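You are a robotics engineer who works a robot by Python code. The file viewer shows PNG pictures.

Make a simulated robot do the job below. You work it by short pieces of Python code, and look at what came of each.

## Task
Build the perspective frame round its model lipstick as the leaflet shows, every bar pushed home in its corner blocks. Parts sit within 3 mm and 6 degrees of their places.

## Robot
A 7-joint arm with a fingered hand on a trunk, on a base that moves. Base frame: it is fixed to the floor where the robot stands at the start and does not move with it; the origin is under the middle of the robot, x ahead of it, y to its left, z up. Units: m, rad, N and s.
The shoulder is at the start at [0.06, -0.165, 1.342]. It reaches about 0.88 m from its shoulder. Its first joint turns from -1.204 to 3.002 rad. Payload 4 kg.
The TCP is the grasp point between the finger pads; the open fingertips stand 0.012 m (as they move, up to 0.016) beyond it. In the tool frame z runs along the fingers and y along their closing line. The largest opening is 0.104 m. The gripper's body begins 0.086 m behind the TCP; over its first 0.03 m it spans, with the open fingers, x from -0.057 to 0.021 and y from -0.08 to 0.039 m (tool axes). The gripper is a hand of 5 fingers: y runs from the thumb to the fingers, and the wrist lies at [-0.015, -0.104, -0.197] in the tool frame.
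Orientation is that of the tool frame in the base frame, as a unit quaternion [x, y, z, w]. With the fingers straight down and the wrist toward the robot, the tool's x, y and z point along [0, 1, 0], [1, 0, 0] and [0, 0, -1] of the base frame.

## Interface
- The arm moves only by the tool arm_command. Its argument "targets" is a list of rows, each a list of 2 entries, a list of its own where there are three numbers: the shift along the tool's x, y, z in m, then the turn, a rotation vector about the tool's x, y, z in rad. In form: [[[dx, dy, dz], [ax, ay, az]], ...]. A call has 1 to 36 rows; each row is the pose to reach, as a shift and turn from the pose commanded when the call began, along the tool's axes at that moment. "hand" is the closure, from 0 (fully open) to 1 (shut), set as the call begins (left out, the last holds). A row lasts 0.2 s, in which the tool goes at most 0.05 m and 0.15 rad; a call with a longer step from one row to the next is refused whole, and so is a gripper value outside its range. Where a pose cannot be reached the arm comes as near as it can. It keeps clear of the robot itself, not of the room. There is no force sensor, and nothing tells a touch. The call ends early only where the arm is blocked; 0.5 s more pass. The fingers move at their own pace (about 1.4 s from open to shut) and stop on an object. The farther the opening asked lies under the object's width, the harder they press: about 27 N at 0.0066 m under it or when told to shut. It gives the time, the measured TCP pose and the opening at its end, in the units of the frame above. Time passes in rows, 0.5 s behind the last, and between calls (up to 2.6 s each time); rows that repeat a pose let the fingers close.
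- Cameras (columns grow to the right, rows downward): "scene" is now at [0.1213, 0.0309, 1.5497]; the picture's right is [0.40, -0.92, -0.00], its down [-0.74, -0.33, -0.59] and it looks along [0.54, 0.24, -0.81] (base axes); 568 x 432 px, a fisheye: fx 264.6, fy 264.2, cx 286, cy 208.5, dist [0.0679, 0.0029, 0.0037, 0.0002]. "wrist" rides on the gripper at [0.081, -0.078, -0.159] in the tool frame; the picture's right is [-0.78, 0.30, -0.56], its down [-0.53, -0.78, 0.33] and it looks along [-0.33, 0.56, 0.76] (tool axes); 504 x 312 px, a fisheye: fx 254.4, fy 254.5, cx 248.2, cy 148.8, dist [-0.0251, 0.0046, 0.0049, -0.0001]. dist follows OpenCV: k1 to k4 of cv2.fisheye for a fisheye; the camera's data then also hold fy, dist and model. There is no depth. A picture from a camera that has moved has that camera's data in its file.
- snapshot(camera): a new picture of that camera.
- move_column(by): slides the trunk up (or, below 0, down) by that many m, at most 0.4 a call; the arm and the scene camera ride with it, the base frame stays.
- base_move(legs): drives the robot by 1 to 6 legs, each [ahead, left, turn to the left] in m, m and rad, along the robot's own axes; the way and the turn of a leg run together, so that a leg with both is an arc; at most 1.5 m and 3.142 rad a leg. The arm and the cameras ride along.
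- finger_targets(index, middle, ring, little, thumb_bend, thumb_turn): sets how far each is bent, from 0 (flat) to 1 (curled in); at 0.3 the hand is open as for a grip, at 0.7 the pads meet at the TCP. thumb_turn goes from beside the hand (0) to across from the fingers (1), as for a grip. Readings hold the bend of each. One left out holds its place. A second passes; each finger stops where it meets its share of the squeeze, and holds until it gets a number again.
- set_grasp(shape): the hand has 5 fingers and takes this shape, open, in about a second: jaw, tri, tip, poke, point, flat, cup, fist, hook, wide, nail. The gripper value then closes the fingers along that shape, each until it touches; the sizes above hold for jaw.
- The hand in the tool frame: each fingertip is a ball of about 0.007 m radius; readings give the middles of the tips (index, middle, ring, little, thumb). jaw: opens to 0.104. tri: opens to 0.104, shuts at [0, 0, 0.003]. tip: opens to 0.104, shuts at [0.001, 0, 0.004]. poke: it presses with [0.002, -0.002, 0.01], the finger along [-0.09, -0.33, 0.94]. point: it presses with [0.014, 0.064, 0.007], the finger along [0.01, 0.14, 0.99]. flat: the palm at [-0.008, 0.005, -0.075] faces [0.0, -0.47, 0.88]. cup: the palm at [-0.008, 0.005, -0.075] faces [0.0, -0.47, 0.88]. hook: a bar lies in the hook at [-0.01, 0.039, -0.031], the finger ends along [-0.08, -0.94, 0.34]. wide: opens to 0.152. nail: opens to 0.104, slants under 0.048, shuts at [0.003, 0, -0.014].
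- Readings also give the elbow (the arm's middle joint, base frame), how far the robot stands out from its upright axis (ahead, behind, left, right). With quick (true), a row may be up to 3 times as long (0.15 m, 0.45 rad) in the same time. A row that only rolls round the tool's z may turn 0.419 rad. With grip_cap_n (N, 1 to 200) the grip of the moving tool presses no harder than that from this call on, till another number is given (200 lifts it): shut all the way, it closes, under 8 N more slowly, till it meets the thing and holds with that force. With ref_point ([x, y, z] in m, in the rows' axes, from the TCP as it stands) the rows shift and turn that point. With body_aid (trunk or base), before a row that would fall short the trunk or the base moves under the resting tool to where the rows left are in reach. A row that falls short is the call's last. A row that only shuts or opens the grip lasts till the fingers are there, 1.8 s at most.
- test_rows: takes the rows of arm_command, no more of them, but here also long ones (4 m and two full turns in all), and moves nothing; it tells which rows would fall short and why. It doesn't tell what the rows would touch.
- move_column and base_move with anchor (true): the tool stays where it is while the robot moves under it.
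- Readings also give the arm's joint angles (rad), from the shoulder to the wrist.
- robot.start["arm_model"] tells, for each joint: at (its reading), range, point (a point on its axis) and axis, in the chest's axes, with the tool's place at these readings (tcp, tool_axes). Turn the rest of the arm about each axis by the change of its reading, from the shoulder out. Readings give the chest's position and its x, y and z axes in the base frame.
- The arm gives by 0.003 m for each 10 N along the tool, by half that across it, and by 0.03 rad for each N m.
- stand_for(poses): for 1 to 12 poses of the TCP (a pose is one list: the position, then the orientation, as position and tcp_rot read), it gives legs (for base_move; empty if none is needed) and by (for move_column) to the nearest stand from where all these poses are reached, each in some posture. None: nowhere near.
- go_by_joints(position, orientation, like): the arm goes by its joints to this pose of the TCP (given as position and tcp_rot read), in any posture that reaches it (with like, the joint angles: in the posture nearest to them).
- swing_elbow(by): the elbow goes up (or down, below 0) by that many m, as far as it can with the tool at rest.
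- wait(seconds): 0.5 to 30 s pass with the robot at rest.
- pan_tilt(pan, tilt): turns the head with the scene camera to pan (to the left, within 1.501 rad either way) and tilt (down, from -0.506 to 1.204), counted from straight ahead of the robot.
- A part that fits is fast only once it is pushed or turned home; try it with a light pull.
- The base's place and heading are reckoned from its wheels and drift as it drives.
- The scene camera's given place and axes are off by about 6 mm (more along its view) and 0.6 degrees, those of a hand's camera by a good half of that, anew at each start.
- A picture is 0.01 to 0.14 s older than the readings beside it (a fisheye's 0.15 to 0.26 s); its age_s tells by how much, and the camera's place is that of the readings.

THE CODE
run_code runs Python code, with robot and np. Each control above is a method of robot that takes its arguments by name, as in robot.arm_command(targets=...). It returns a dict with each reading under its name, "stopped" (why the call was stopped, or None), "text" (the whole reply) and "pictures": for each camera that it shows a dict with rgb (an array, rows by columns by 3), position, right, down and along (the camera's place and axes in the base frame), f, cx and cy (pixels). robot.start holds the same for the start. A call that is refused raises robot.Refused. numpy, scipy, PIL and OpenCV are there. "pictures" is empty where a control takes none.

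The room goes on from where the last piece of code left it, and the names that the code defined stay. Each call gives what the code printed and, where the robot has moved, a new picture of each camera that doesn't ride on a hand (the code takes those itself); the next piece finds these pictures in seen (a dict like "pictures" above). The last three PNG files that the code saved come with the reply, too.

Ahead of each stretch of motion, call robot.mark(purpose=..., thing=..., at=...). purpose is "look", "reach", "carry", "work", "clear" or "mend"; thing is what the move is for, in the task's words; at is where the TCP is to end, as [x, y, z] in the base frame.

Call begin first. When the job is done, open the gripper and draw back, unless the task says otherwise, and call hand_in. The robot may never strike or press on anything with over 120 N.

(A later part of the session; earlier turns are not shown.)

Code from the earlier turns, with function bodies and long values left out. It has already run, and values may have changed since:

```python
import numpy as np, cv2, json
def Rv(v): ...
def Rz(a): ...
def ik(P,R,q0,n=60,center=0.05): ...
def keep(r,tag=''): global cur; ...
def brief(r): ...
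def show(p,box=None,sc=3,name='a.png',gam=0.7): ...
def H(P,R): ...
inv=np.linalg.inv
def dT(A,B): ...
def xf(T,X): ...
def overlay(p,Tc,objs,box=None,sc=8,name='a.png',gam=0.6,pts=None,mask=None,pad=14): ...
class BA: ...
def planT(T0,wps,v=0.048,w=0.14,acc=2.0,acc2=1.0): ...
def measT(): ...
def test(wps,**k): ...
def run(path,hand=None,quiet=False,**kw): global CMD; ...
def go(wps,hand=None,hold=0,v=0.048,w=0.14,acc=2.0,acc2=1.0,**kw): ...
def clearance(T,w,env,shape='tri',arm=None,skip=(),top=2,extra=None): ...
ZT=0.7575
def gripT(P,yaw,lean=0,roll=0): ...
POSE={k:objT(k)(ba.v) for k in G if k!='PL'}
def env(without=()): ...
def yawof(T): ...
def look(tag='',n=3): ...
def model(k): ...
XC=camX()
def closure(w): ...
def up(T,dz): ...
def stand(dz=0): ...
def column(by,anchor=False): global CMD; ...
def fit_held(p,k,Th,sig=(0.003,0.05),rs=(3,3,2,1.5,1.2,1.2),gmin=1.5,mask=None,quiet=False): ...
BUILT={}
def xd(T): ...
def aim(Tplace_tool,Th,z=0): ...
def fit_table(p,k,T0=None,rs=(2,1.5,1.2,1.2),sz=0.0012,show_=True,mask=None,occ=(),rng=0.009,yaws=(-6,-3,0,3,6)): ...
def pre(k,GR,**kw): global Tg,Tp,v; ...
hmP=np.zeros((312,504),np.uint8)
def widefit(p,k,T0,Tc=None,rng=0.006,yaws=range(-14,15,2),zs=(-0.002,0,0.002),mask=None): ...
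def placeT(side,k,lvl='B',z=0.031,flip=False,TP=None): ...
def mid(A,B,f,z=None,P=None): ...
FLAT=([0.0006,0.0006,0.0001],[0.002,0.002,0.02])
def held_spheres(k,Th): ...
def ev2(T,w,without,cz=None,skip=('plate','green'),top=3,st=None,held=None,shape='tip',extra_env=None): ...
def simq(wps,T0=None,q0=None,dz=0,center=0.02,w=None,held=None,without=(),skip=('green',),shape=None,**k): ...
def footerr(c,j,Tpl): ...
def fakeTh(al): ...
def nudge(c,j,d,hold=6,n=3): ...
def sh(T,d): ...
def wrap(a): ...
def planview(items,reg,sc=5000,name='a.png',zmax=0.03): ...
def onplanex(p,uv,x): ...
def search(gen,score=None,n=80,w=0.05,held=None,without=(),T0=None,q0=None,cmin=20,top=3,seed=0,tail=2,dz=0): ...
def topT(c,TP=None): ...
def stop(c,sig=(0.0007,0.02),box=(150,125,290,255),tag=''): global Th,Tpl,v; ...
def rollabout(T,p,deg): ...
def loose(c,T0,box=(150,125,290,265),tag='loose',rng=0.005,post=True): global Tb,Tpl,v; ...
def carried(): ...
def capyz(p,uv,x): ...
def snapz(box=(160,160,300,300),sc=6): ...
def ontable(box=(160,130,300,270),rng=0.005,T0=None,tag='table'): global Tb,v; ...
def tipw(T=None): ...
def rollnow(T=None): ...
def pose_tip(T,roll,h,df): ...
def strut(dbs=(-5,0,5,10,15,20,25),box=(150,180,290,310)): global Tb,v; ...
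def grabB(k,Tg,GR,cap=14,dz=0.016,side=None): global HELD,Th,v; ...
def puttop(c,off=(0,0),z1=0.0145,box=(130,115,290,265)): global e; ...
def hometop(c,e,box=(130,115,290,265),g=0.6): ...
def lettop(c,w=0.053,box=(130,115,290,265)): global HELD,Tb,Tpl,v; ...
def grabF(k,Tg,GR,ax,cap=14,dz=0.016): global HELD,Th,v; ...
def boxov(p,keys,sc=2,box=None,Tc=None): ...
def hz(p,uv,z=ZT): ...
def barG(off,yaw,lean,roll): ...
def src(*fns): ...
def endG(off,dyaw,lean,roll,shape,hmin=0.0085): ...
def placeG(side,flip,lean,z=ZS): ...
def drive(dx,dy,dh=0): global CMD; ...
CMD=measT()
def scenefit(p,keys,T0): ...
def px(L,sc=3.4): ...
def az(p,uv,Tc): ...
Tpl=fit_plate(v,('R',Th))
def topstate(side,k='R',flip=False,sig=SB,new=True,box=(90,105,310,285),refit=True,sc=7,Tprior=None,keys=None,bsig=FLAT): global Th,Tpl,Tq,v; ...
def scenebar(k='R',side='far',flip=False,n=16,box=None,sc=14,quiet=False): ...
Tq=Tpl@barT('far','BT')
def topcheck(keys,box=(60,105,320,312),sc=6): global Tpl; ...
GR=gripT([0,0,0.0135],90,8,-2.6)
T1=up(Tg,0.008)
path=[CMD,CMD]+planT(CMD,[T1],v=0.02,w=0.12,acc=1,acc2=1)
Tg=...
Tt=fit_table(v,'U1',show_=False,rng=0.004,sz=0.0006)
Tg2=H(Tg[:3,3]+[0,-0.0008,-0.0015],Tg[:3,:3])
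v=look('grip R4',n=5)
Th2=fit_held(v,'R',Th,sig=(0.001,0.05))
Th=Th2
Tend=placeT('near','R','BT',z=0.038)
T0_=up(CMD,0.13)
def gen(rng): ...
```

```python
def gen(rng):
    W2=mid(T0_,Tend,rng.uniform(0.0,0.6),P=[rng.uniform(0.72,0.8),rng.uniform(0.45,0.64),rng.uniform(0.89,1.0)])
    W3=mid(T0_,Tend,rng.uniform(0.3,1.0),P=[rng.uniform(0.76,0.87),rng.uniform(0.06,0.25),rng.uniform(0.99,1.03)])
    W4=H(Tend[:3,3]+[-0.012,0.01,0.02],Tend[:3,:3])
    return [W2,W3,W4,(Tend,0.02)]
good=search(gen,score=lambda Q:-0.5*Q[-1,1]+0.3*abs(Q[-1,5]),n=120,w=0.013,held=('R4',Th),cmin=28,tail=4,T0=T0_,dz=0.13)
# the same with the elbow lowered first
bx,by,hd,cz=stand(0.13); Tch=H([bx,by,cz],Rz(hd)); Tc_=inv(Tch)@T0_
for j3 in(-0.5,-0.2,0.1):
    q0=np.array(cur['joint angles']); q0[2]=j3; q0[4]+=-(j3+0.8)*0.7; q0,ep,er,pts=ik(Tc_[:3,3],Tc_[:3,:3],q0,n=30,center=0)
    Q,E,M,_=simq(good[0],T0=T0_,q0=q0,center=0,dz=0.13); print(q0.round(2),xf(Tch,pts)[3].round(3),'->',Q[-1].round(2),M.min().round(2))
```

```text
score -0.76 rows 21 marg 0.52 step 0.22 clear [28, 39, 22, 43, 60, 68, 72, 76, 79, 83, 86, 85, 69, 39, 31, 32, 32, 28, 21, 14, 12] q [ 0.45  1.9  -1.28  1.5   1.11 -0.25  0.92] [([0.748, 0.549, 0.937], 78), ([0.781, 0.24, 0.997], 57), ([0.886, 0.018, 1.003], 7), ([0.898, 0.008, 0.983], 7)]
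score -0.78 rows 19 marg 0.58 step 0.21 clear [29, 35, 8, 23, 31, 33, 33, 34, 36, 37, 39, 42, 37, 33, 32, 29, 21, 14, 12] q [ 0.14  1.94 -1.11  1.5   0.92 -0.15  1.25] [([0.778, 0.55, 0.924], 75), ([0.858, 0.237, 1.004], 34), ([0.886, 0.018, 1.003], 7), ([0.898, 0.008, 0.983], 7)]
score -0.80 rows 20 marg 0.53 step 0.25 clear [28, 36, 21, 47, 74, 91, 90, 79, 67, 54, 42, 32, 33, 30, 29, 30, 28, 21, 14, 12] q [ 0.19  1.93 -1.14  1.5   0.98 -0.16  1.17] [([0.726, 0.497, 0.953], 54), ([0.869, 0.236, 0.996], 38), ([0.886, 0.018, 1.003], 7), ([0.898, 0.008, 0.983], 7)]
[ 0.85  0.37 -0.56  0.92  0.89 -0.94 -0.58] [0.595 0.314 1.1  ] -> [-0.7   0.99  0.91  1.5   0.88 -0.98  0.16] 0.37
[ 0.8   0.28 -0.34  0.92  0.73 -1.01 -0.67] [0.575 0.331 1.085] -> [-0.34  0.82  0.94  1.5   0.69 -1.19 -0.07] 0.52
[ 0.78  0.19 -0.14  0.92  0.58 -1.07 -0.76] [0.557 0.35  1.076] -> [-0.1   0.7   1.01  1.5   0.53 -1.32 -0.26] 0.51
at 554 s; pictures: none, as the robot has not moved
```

```python
robot.mark(purpose='carry',thing='red bar',at=Tend[:3,3].round(3).tolist())
column(0.13)
r=keep(robot.swing_elbow(by=-0.03)); brief(r); print(dT(measT(),CMD).round(1))
T0_=CMD.copy()
wp=[mid(T0_,Tend,0.12,P=[0.765,0.625,0.96]),mid(T0_,Tend,0.75,P=[0.83,0.19,1.012]),H(Tend[:3,3]+[-0.012,0.01,0.02],Tend[:3,:3]),(Tend,0.02)]
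Q,E,M,C=simq(wp,center=0,w=0.013,held=('R4',Th),skip=('green','table')); print(C,M.min(),Q[-1].round(2))
if test(wp) and C[:-4].min()>20 and Q[-1,1]<1.5:
    go(wp,hold=1)
    v=look('bar near top',n=6); show(v,name='b.png',sc=3)
```

```text
t 556.6 P [0.8168, 0.683, 0.9013] yaw 81.9 z [ 0.138  0.028 -0.99 ] w 0.0137 q [0.925, 0.452, -0.815, 0.923, 1.054, -0.843, -0.504] elb [0.6124, 0.3035, 1.1218] chest z 1.2989  
   meas-cmd mm [ 1.   0.8 -2.8] deg [-0.14  0.1   0.21] chest dz 0.1301 [0.78, 0.24, 0.24, 0.379]
t 557.5 P [0.8165, 0.6828, 0.9014] yaw 81.9 z [ 0.138  0.028 -0.99 ] w 0.0136 q [0.834, 0.344, -0.494, 0.925, 0.841, -0.962, -0.613] elb [0.5858, 0.3195, 1.0932] chest z 1.2987  
[ 0.7  0.6 -2.7 -0.1  0.1  0.2]
[27 40 40 53 59 60 62 64 66 68 71 74 65 41 38 35 29 21 14 12] 0.5220282881342666 [-0.51  0.9   0.92  1.51  0.79 -1.1   0.04]
20 rows: ok
t 562.6 P [0.8977, 0.0077, 0.9828] yaw 7.6 z [ 0.067 -0.138 -0.988] w 0.0136 q [-0.429, 0.866, 0.913, 1.515, 0.738, -1.141, 0.003] elb [0.4699, -0.0293, 1.1066] chest z 1.3005  
   meas-cmd mm [-0.6 -0.3 -0.2] deg [-0.31  0.01  0.09]
at 563 s; pictures: scene, b.png
```

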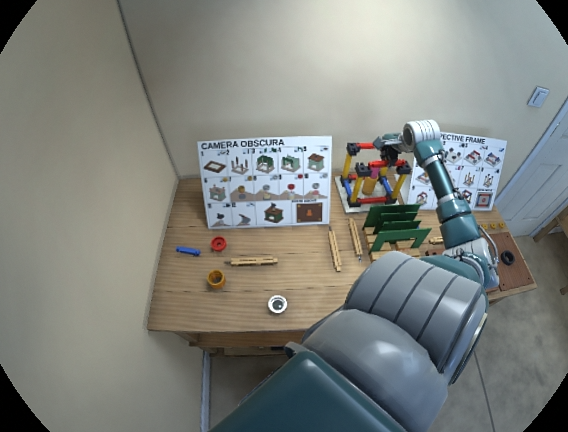

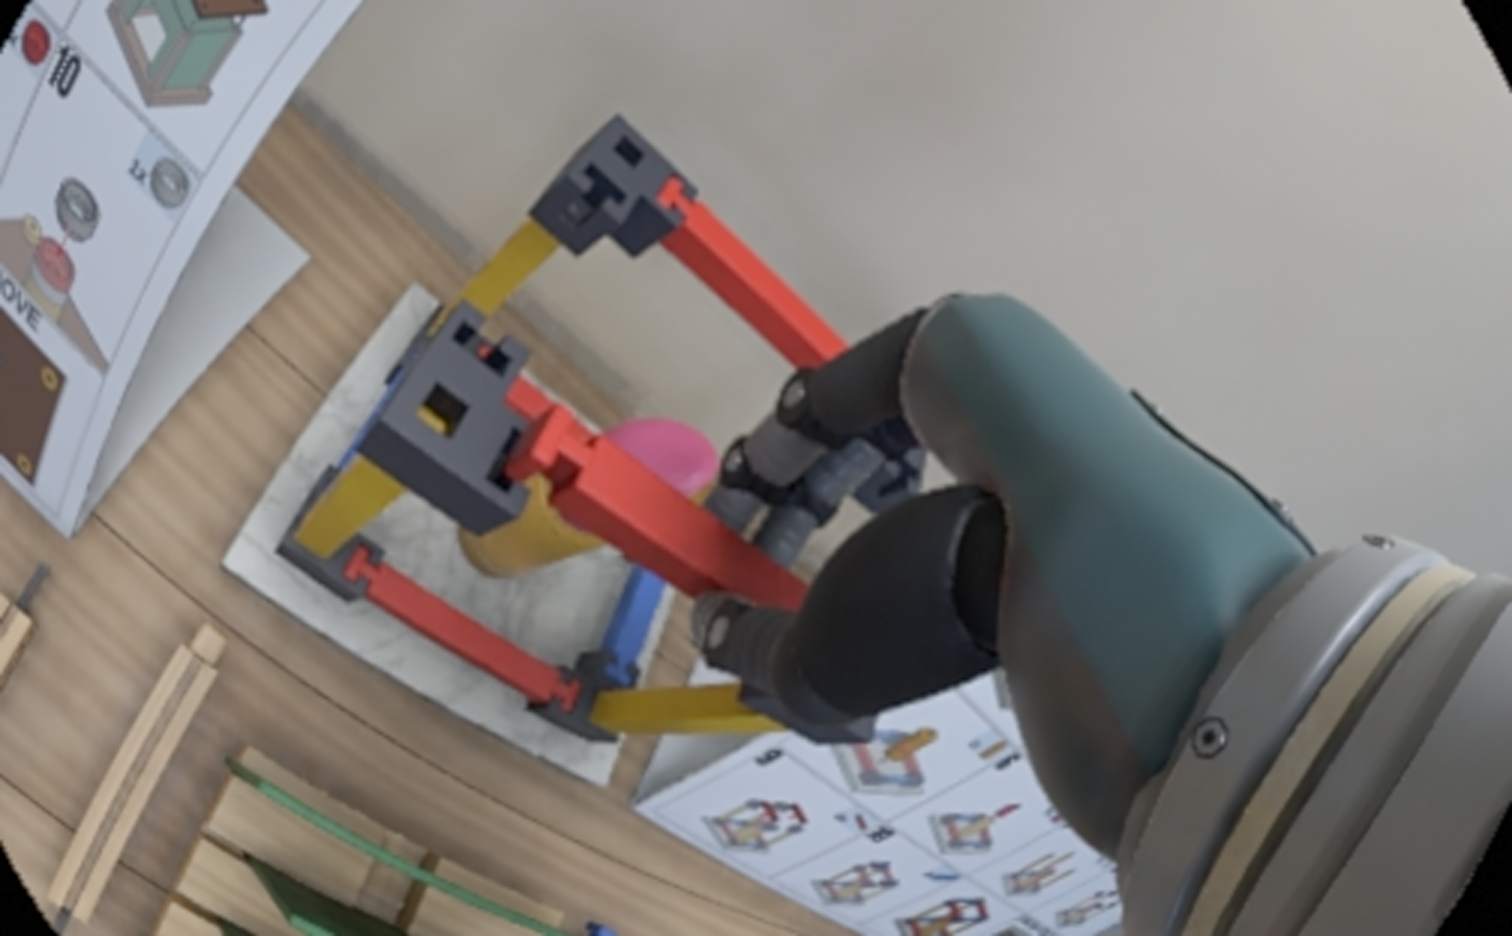

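```python
T0_=widefit(v,'R',Th,yaws=range(-4,5,2),zs=(-0.001,0,0.001),rng=0.003)
Th=fit_held(v,'R',T0_,sig=([0.002,0.002,0.001],[0.06,0.03,0.04])); print(xd(inv(Th2)@Th))
e=topstate('near',new=False,sig=([0.002,0.002,0.001],[0.03,0.01,0.04]),keys=['BTNL','BTNR'])
s=scenebar()
```

```text
[[ 4.5497  2.     -0.001   0.      0.0005]
 [ 4.5427  0.     -0.001   0.     -0.001 ]
 [ 4.5357  2.      0.     -0.0005 -0.0005]
 [ 4.5191  0.      0.     -0.0005 -0.0015]]
R in hand moved mm [ 0.2 -0.6 -0.2] deg [ 0.5  -0.54 -1.32] sd [0.27 0.39 0.65] [0.52 0.51 0.34] [(175, 181, 0.12)]
[ 0.18 -0.06 -1.15  0.51 -0.54  0.68]
R in hand moved mm [ 0.  0. -0.] deg [ 0.02 -0.06 -0.05] sd [0.24 0.38 0.64] [0.51 0.39 0.28] [(175, 181, 0.13)]
group mm [ 0.34 -0.05 -0.74] deg [-0.   -0.01  0.04] sd [0.22 0.07 0.32] [(268, 282, 0.16), None]
frame vs map [-0.16 -0.09  0.76  0.02 -0.14 -0.  ]
BTNL vs BUILT [ 0.01  0.01 -0.    0.05 -0.01  0.05] sd [0.06 0.08 0.1 ] [0.1  0.11 0.14] [(268, 282, 0.15)]
BTNR vs BUILT [0. 0. 0. 0. 0. 0.] sd [0.6 0.6 0.1] [0.11 0.11 1.15] [None]
>> bar in its place frame [ 0.07  0.06 34.95  0.31 -0.86  0.79] ends [[0.1, -0.7, 34.1], [0.1, 0.9, 35.8]]
scene shift [ 0.1  0.8 -0.5] bar vs wrist fit [-0.52  0.08 -0.46] [-0.    0.39  0.02] sd [0.62 0.47 0.76] [0.57 0.88 0.22] [(38, 50, 0.17), (11, 17, 0.06), (48, 51, 0.18), (46, 54, 0.18), (35, 37, 0.18), None, (29, 31, 0.2), (44, 46, 0.12), (14, 14, 0.29), (31, 31, 0.16)]
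at 563 s; pictures: a.png, c.png
```

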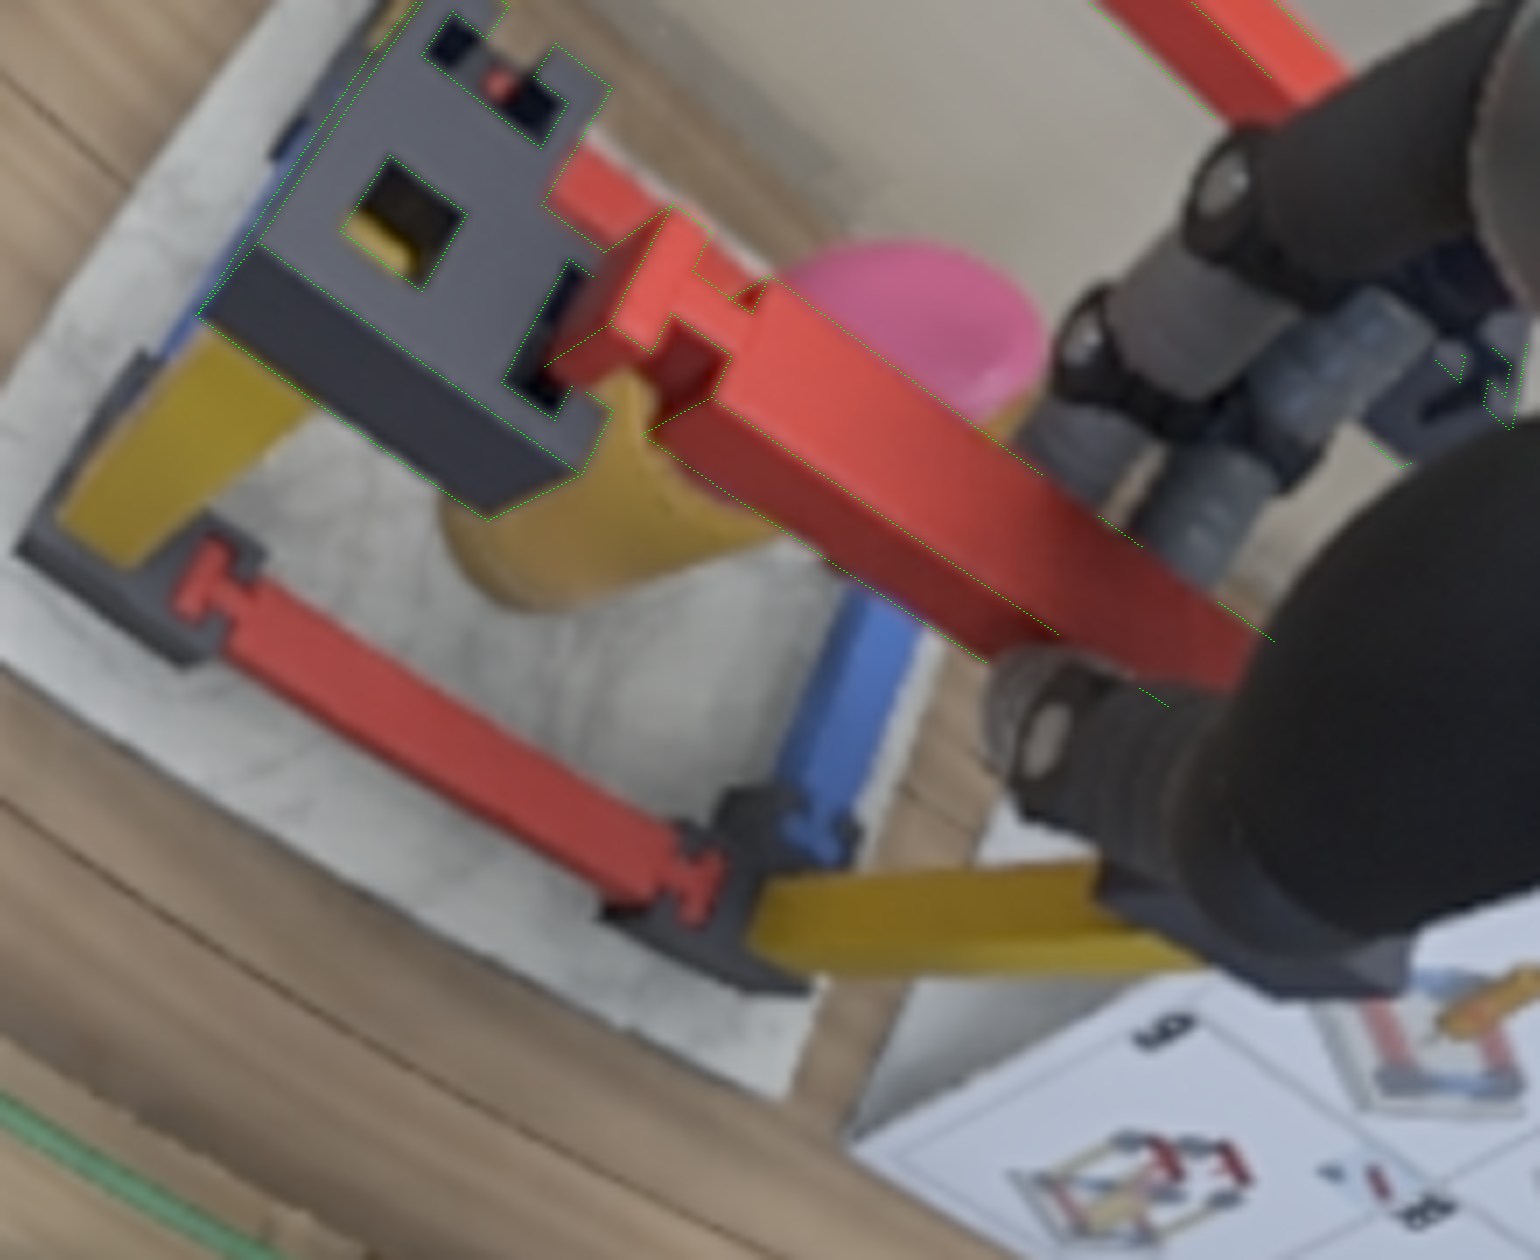

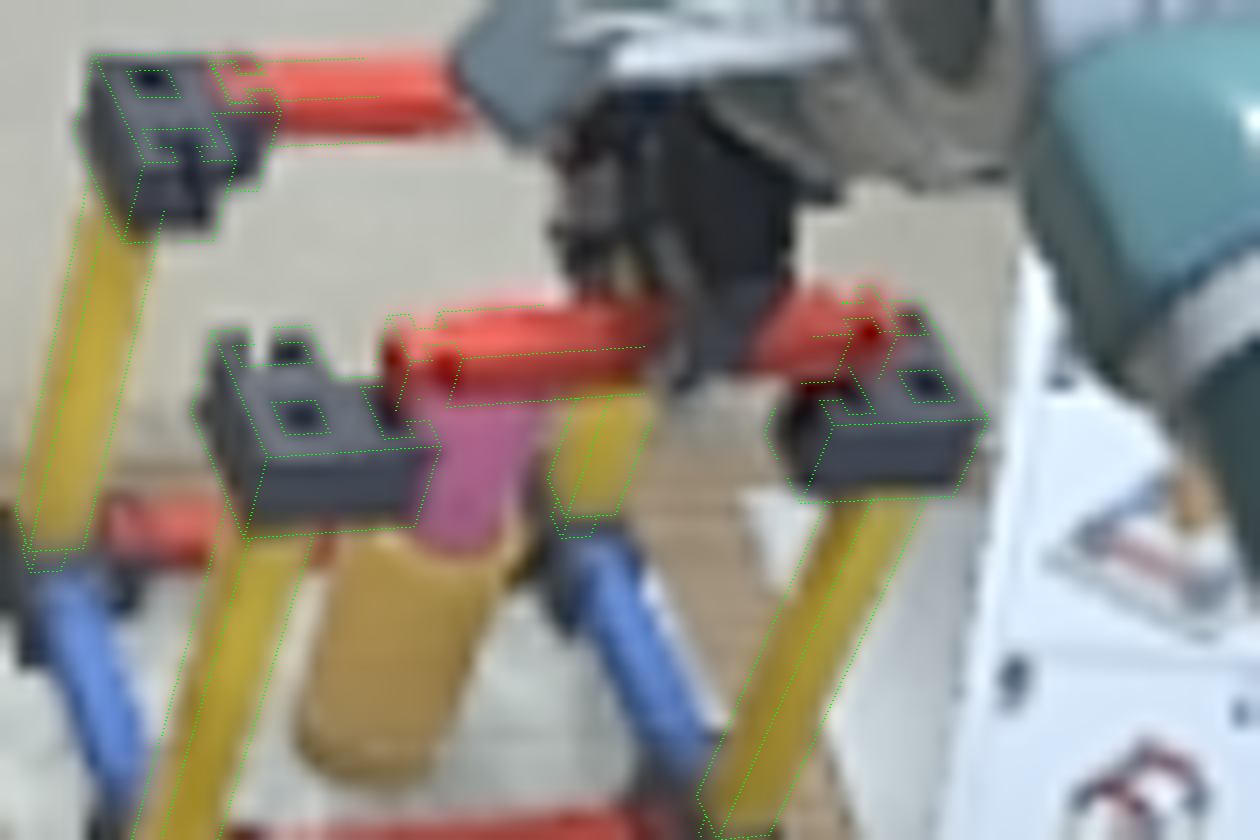

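```python
def thumbmask(p):
    # the dilated hand mask, with the strip below the thumb's outline given back
    m=hmP.copy(); poly=np.array([[230,231],[262,231],[268,239.5],[275,243.5],[284,242.5],[300,236],[312,232],[312,262],[230,262]],np.float32)
    cv2.fillPoly(m,[np.round(poly*16).astype(np.int32)],0,shift=4); return m
hmT=thumbmask(v)
def fitblk(kk,mask,sig=FLAT,k='R'):
    b=BA(); b.add('o',np.zeros(6),np.r_[sig[0],sig[1]]); E,B=model('B'); T0=Tpl@BUILT[kk]
    f=lambda v_:H(T0[:3,3]+T0[:3,:3]@v_['o'][:3],T0[:3,:3]@Rv(v_['o'][3:]))
    oc=[(Tpl@T,model(x)[1]) for x,T in BUILT.items() if x!=kk]+[(Th,model(k)[1])]
    b.edge(v,['o'],lambda v_:XC,f,lambda v_:(E,B),mask=mask,gmin=1.5,occ=lambda v_:oc); b.solve((2,1.5,1.2,1.2)); T=f(b.v)
    print(kk,'vs BUILT',xd(inv(T0)@T),'sd',(b.sd('o')[:3]*1000).round(2),np.degrees(b.sd('o')[3:]).round(2),b.stats()); return T
Tb=fitblk('BTNR',hmT)
overlay(v,XC,[(Tpl@BUILT['BTNR'],*model('B')),(Tpl@BUILT['YNR'],*model('Y'))],box=(225,205,315,265),sc=14,name='b.png',gam=0.6,mask=hmT)
Ta=Tq@H([0,0,0],Rv([0,np.radians(0.15),0]))
go([(aim(Ta,Th,0.0275),0.003)],w=0.015,acc=0.5,acc2=0.5,hold=1)
e=topstate('near',keys=['BTNL','BTNR']); Tb=fitblk('BTNR',hmT); s=scenebar()
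```

```text
BTNR vs BUILT [0. 0. 0. 0. 0. 0.] sd [0.6 0.6 0.1] [0.11 0.11 1.15] [None]
t 563.7 P [0.899, 0.0074, 0.9756] yaw 6.7 z [ 0.063 -0.121 -0.991] w 0.0136 q [-0.421, 0.857, 0.909, 1.501, 0.738, -1.133, 0.012] elb [0.4706, -0.0273, 1.1015] chest z 1.3005  
   meas-cmd mm [ 0.6 -0.4  0.1] deg [-0.21 -0.34  0.  ]
R in hand moved mm [-0.2 -0.1  0.1] deg [ 0.24 -0.01 -0.85] sd [0.21 0.29 0.46] [0.4  0.35 0.25] [(178, 181, 0.14)]
group mm [ 0.08  0.07 -0.23] deg [-0.01 -0.01  0.03] sd [0.15 0.06 0.24] [(273, 291, 0.17), (6, 6, 0.17)]
frame vs map [ 0.41 -0.97  0.56  0.06 -0.15  0.04]
BTNL vs BUILT [ 0.01  0.01 -0.01  0.04  0.    0.13] sd [0.06 0.08 0.09] [0.1  0.11 0.14] [(273, 291, 0.17)]
BTNR vs BUILT [-0.05 -0.13  0.    0.   -0.    0.04] sd [0.32 0.37 0.1 ] [0.11 0.11 1.07] [(6, 6, 0.1)]
>> bar in its place frame [-0.84  0.11 29.2   0.51  0.17 -1.04] ends [[-0.8, 1.2, 29.4], [-0.8, -1.0, 29.0]]
BTNR vs BUILT [-0.05 -0.13  0.    0.   -0.    0.04] sd [0.32 0.37 0.1 ] [0.11 0.11 1.07] [(6, 6, 0.1)]
scene shift [-1.1  1.9  0.3] bar vs wrist fit [ 0.3  -0.03  0.26] [ 0.03 -0.09  0.01] sd [0.64 0.47 0.74] [0.57 0.84 0.22] [(38, 50, 0.16), (9, 14, 0.08), (51, 51, 0.21), (47, 54, 0.17), (35, 37, 0.19), None, (30, 31, 0.19), (45, 46, 0.13), (15, 15, 0.23), (32, 32, 0.18)]
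at 564 s; pictures: scene, b.png, a.png, c.png
```

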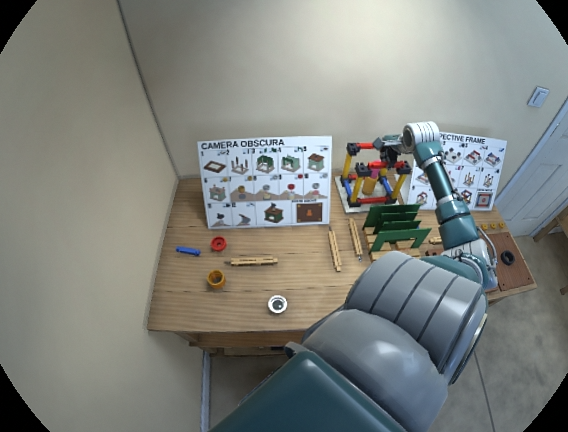

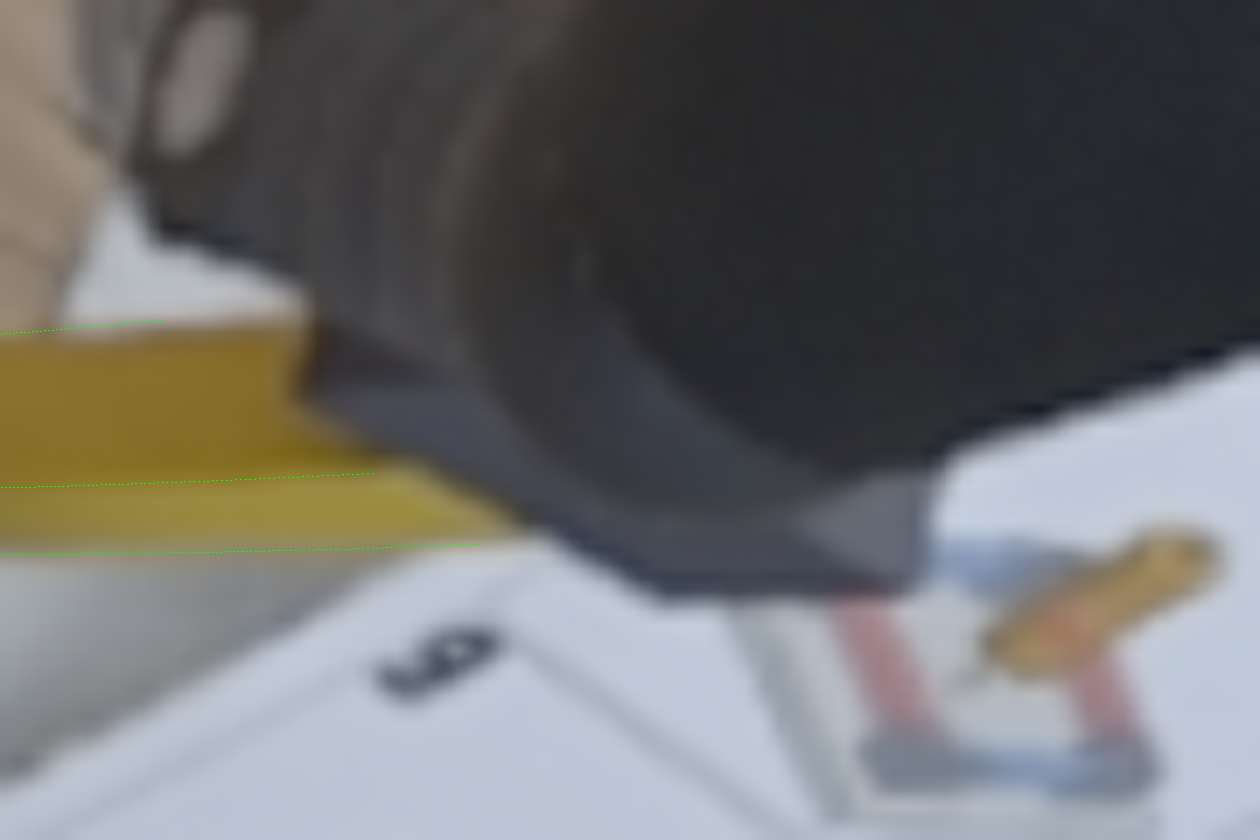

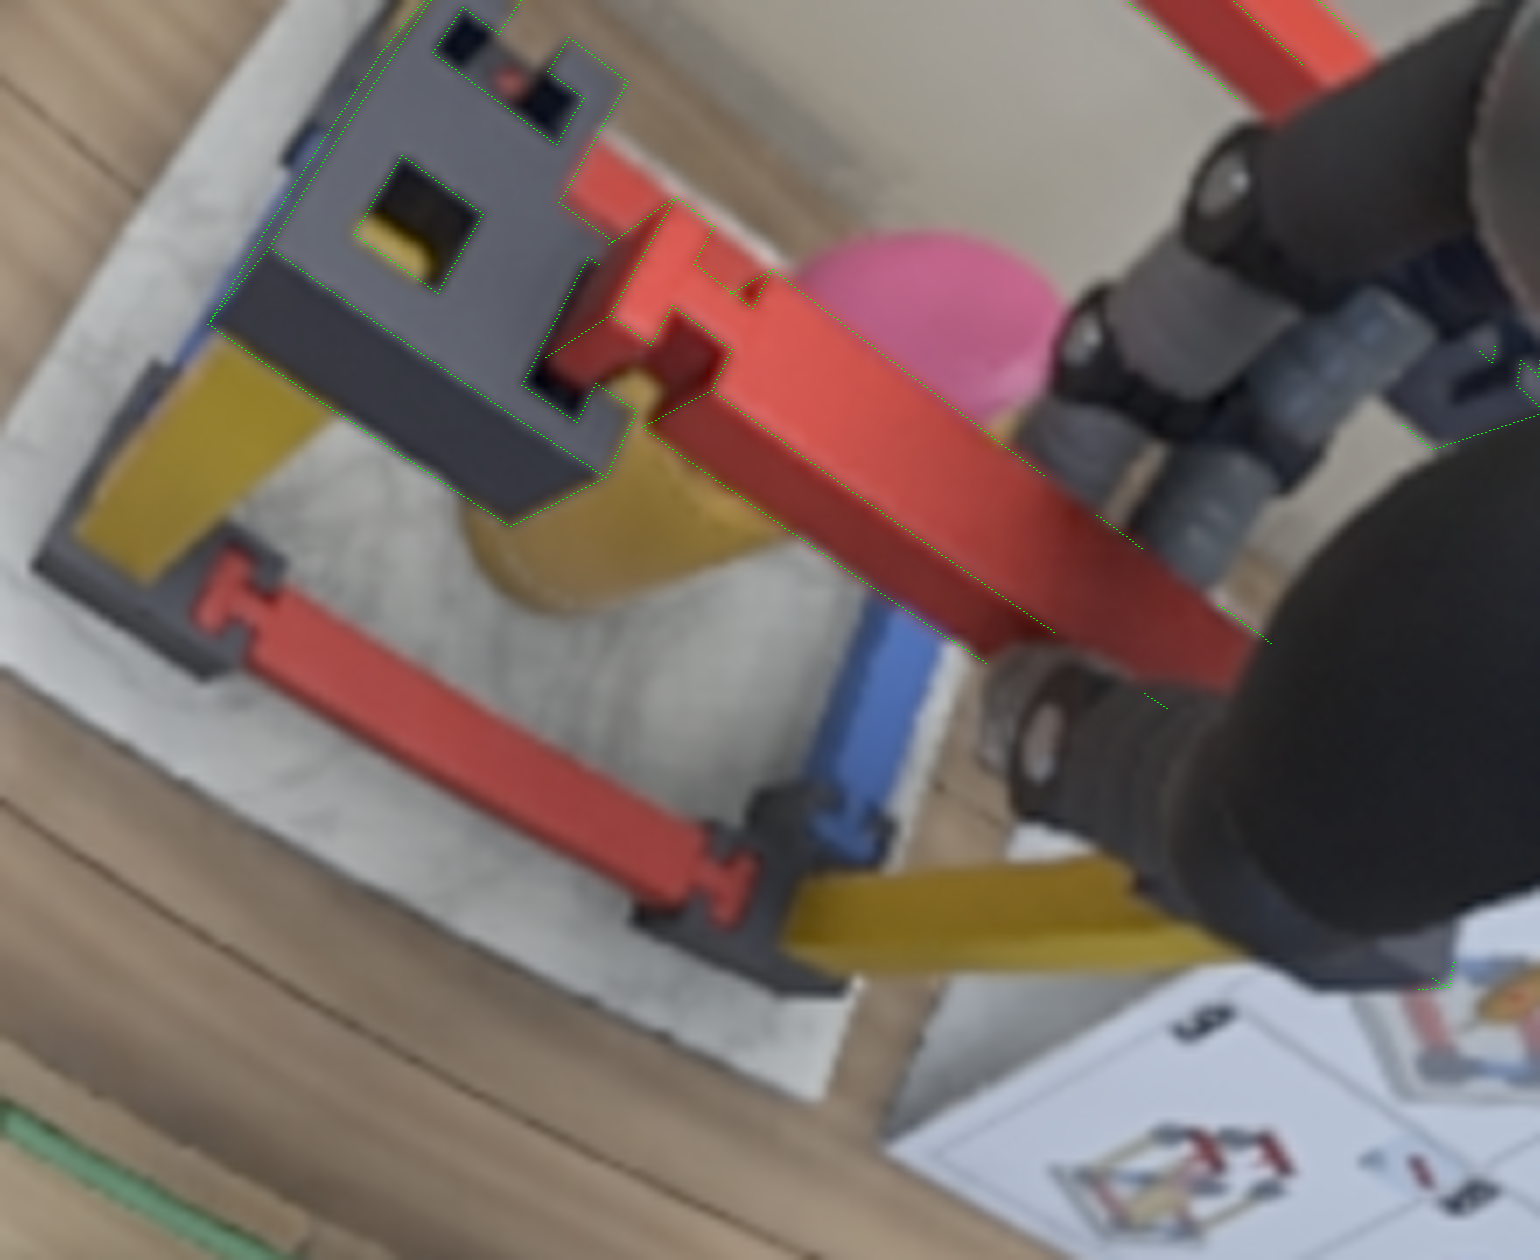

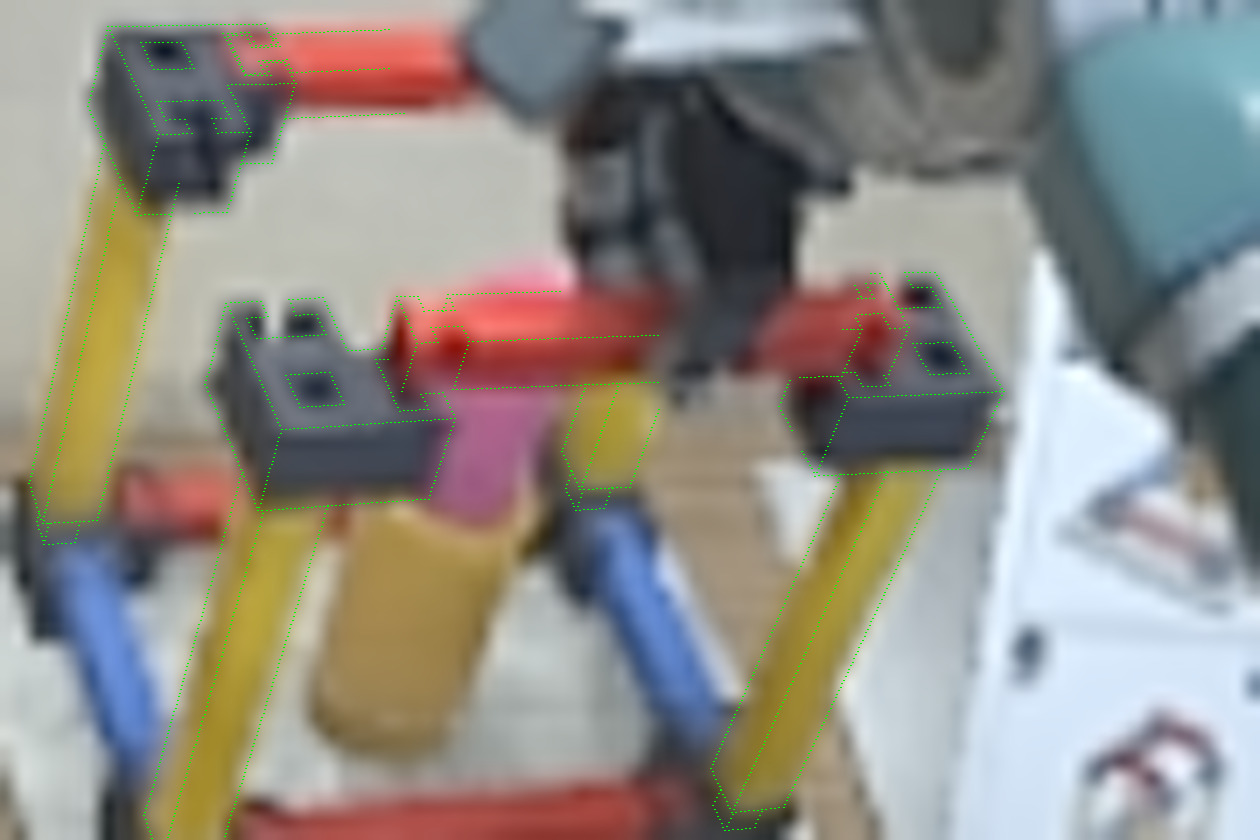

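```python
Ta=Tq@H([-0.00005,0,0],Rz(-0.1))
go([(aim(Ta,Th,0.0268),0.002)],w=0.012,acc=0.5,acc2=0.5,hold=1)
e=topstate('near',keys=['BTNL','BTNR']); print(cur['fingertips'])
```

```text
t 564.6 P [0.9005, 0.0066, 0.9727] yaw 7.8 z [ 0.053 -0.118 -0.992] w 0.0136 q [-0.417, 0.866, 0.902, 1.484, 0.757, -1.131, -0.012] elb [0.4737, -0.0264, 1.1067] chest z 1.3005  
   meas-cmd mm [ 2.  -0.5 -0.4] deg [ 0.12 -0.09  0.16]
R in hand moved mm [ 0.  -0.   0.1] deg [ 0.16  0.09 -0.05] sd [0.2  0.29 0.47] [0.41 0.34 0.25] [(174, 180, 0.11)]
group mm [-0.09  0.09 -0.12] deg [ 0.01 -0.01 -0.08] sd [0.13 0.06 0.24] [(283, 294, 0.19), (10, 10, 0.21)]
frame vs map [ 0.33 -0.52  1.52  0.05  0.05  0.52]
BTNL vs BUILT [-0.03  0.01 -0.01  0.03  0.1   0.17] sd [0.06 0.08 0.09] [0.1  0.11 0.15] [(282, 294, 0.19)]
BTNR vs BUILT [-0.05 -0.11  0.    0.    0.   -0.09] sd [0.27 0.38 0.1 ] [0.11 0.11 1.07] [(10, 10, 0.15)]
>> bar in its place frame [ 0.14  0.78 25.58  0.19  0.29 -0.5 ] ends [[0.1, 1.3, 25.9], [0.1, 0.3, 25.3]]
[[0.0089, 0.0129, 0.004], [-0.0088, 0.0126, 0.0035], [-0.0257, -0.004, -0.0653], [-0.0371, -0.0067, -0.0713], [0.0, -0.0135, 0.0015]]
at 565 s; pictures: scene, a.png
```

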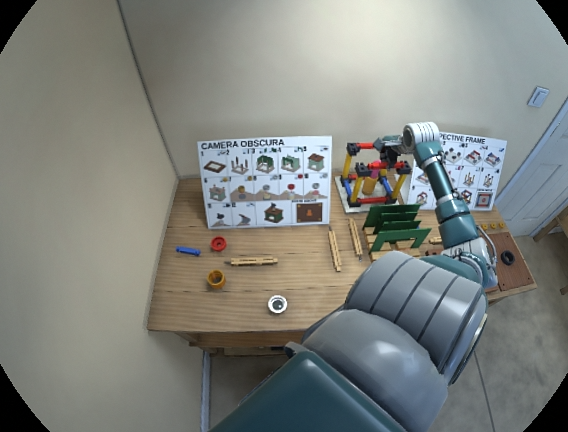

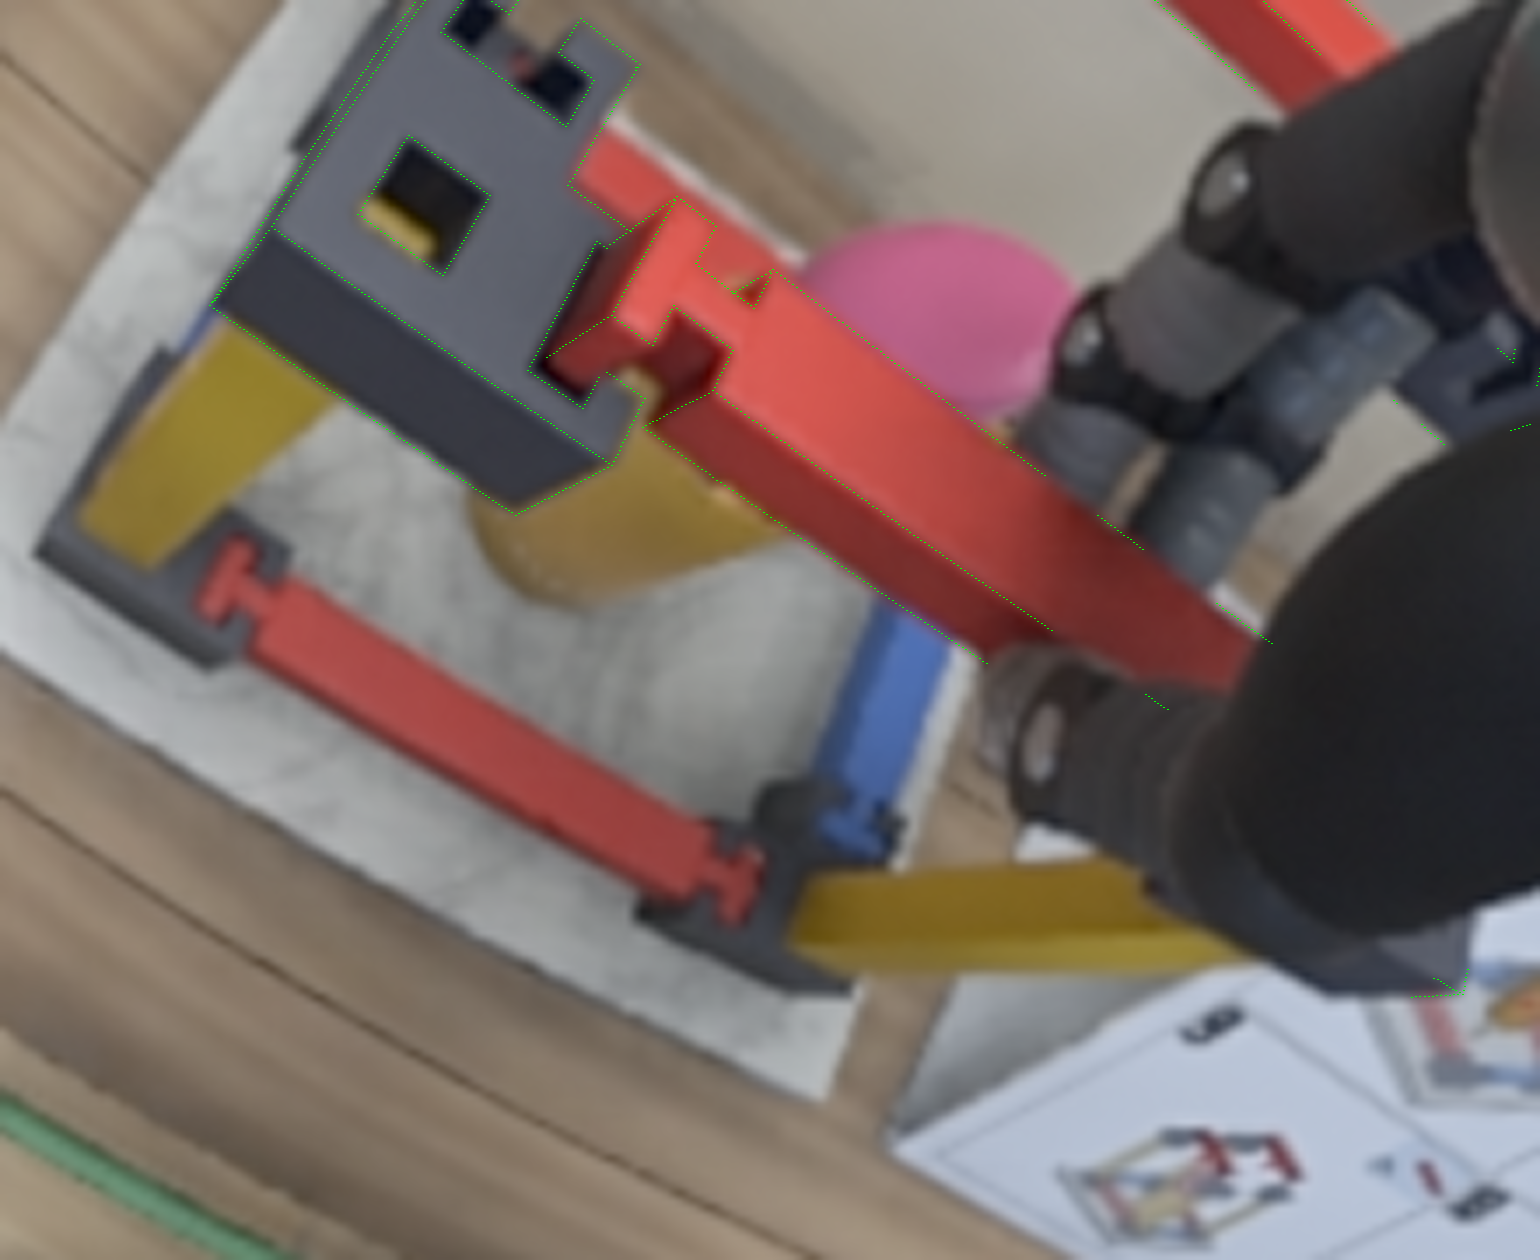

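```python
Ta=Tq@H([0,-0.0001,0],Rz(-0.05))
path=[aim(Ta,Th,0.0259)]*2+[aim(Ta,Th,z) for z in(0.0248,0.0236,0.0229,0.0229)]
run(path)
e=topstate('near',keys=['BTNL','BTNR']); s=scenebar()
```

```text
t 565.9 P [0.898, 0.0081, 0.9708] yaw 8.2 z [ 0.053 -0.128 -0.99 ] w 0.0136 q [-0.422, 0.862, 0.899, 1.487, 0.754, -1.126, -0.019] elb [0.4692, -0.0264, 1.1059] chest z 1.3005  
   meas-cmd mm [0.3 0.9 0.3] deg [-0.15 -0.18  0.1 ]
R in hand moved mm [-0.1  0.  -0.1] deg [0.17 0.05 0.1 ] sd [0.22 0.29 0.47] [0.4  0.36 0.25] [(176, 181, 0.12)]
group mm [ 0.17  0.11 -0.3 ] deg [ 0.   -0.01  0.08] sd [0.13 0.06 0.22] [(292, 301, 0.19), (13, 13, 0.19)]
frame vs map [-0.48 -0.4   0.94  0.02 -0.14  0.05]
BTNL vs BUILT [-0.03  0.02 -0.01  0.05  0.07  0.01] sd [0.06 0.08 0.09] [0.1  0.11 0.15] [(292, 301, 0.18)]
BTNR vs BUILT [ 0.09 -0.15  0.01  0.    0.    0.19] sd [0.25 0.33 0.1 ] [0.11 0.11 1.06] [(13, 13, 0.13)]
>> bar in its place frame [-0.68 -0.03 23.45  0.1  -0.1   0.49] ends [[-0.7, -0.5, 23.4], [-0.7, 0.5, 23.6]]
scene shift [-0.2  1.2 -0.1] bar vs wrist fit [ 0.2  -0.02  0.22] [ 0.09 -0.02  0.01] sd [0.75 0.48 0.82] [0.57 1.   0.23] [(39, 50, 0.16), (8, 11, 0.17), (50, 51, 0.21), (44, 54, 0.2), (35, 37, 0.19), None, (30, 30, 0.28), (45, 46, 0.14), (15, 15, 0.23), (27, 28, 0.26)]
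at 566 s; pictures: scene, a.png, c.png
```

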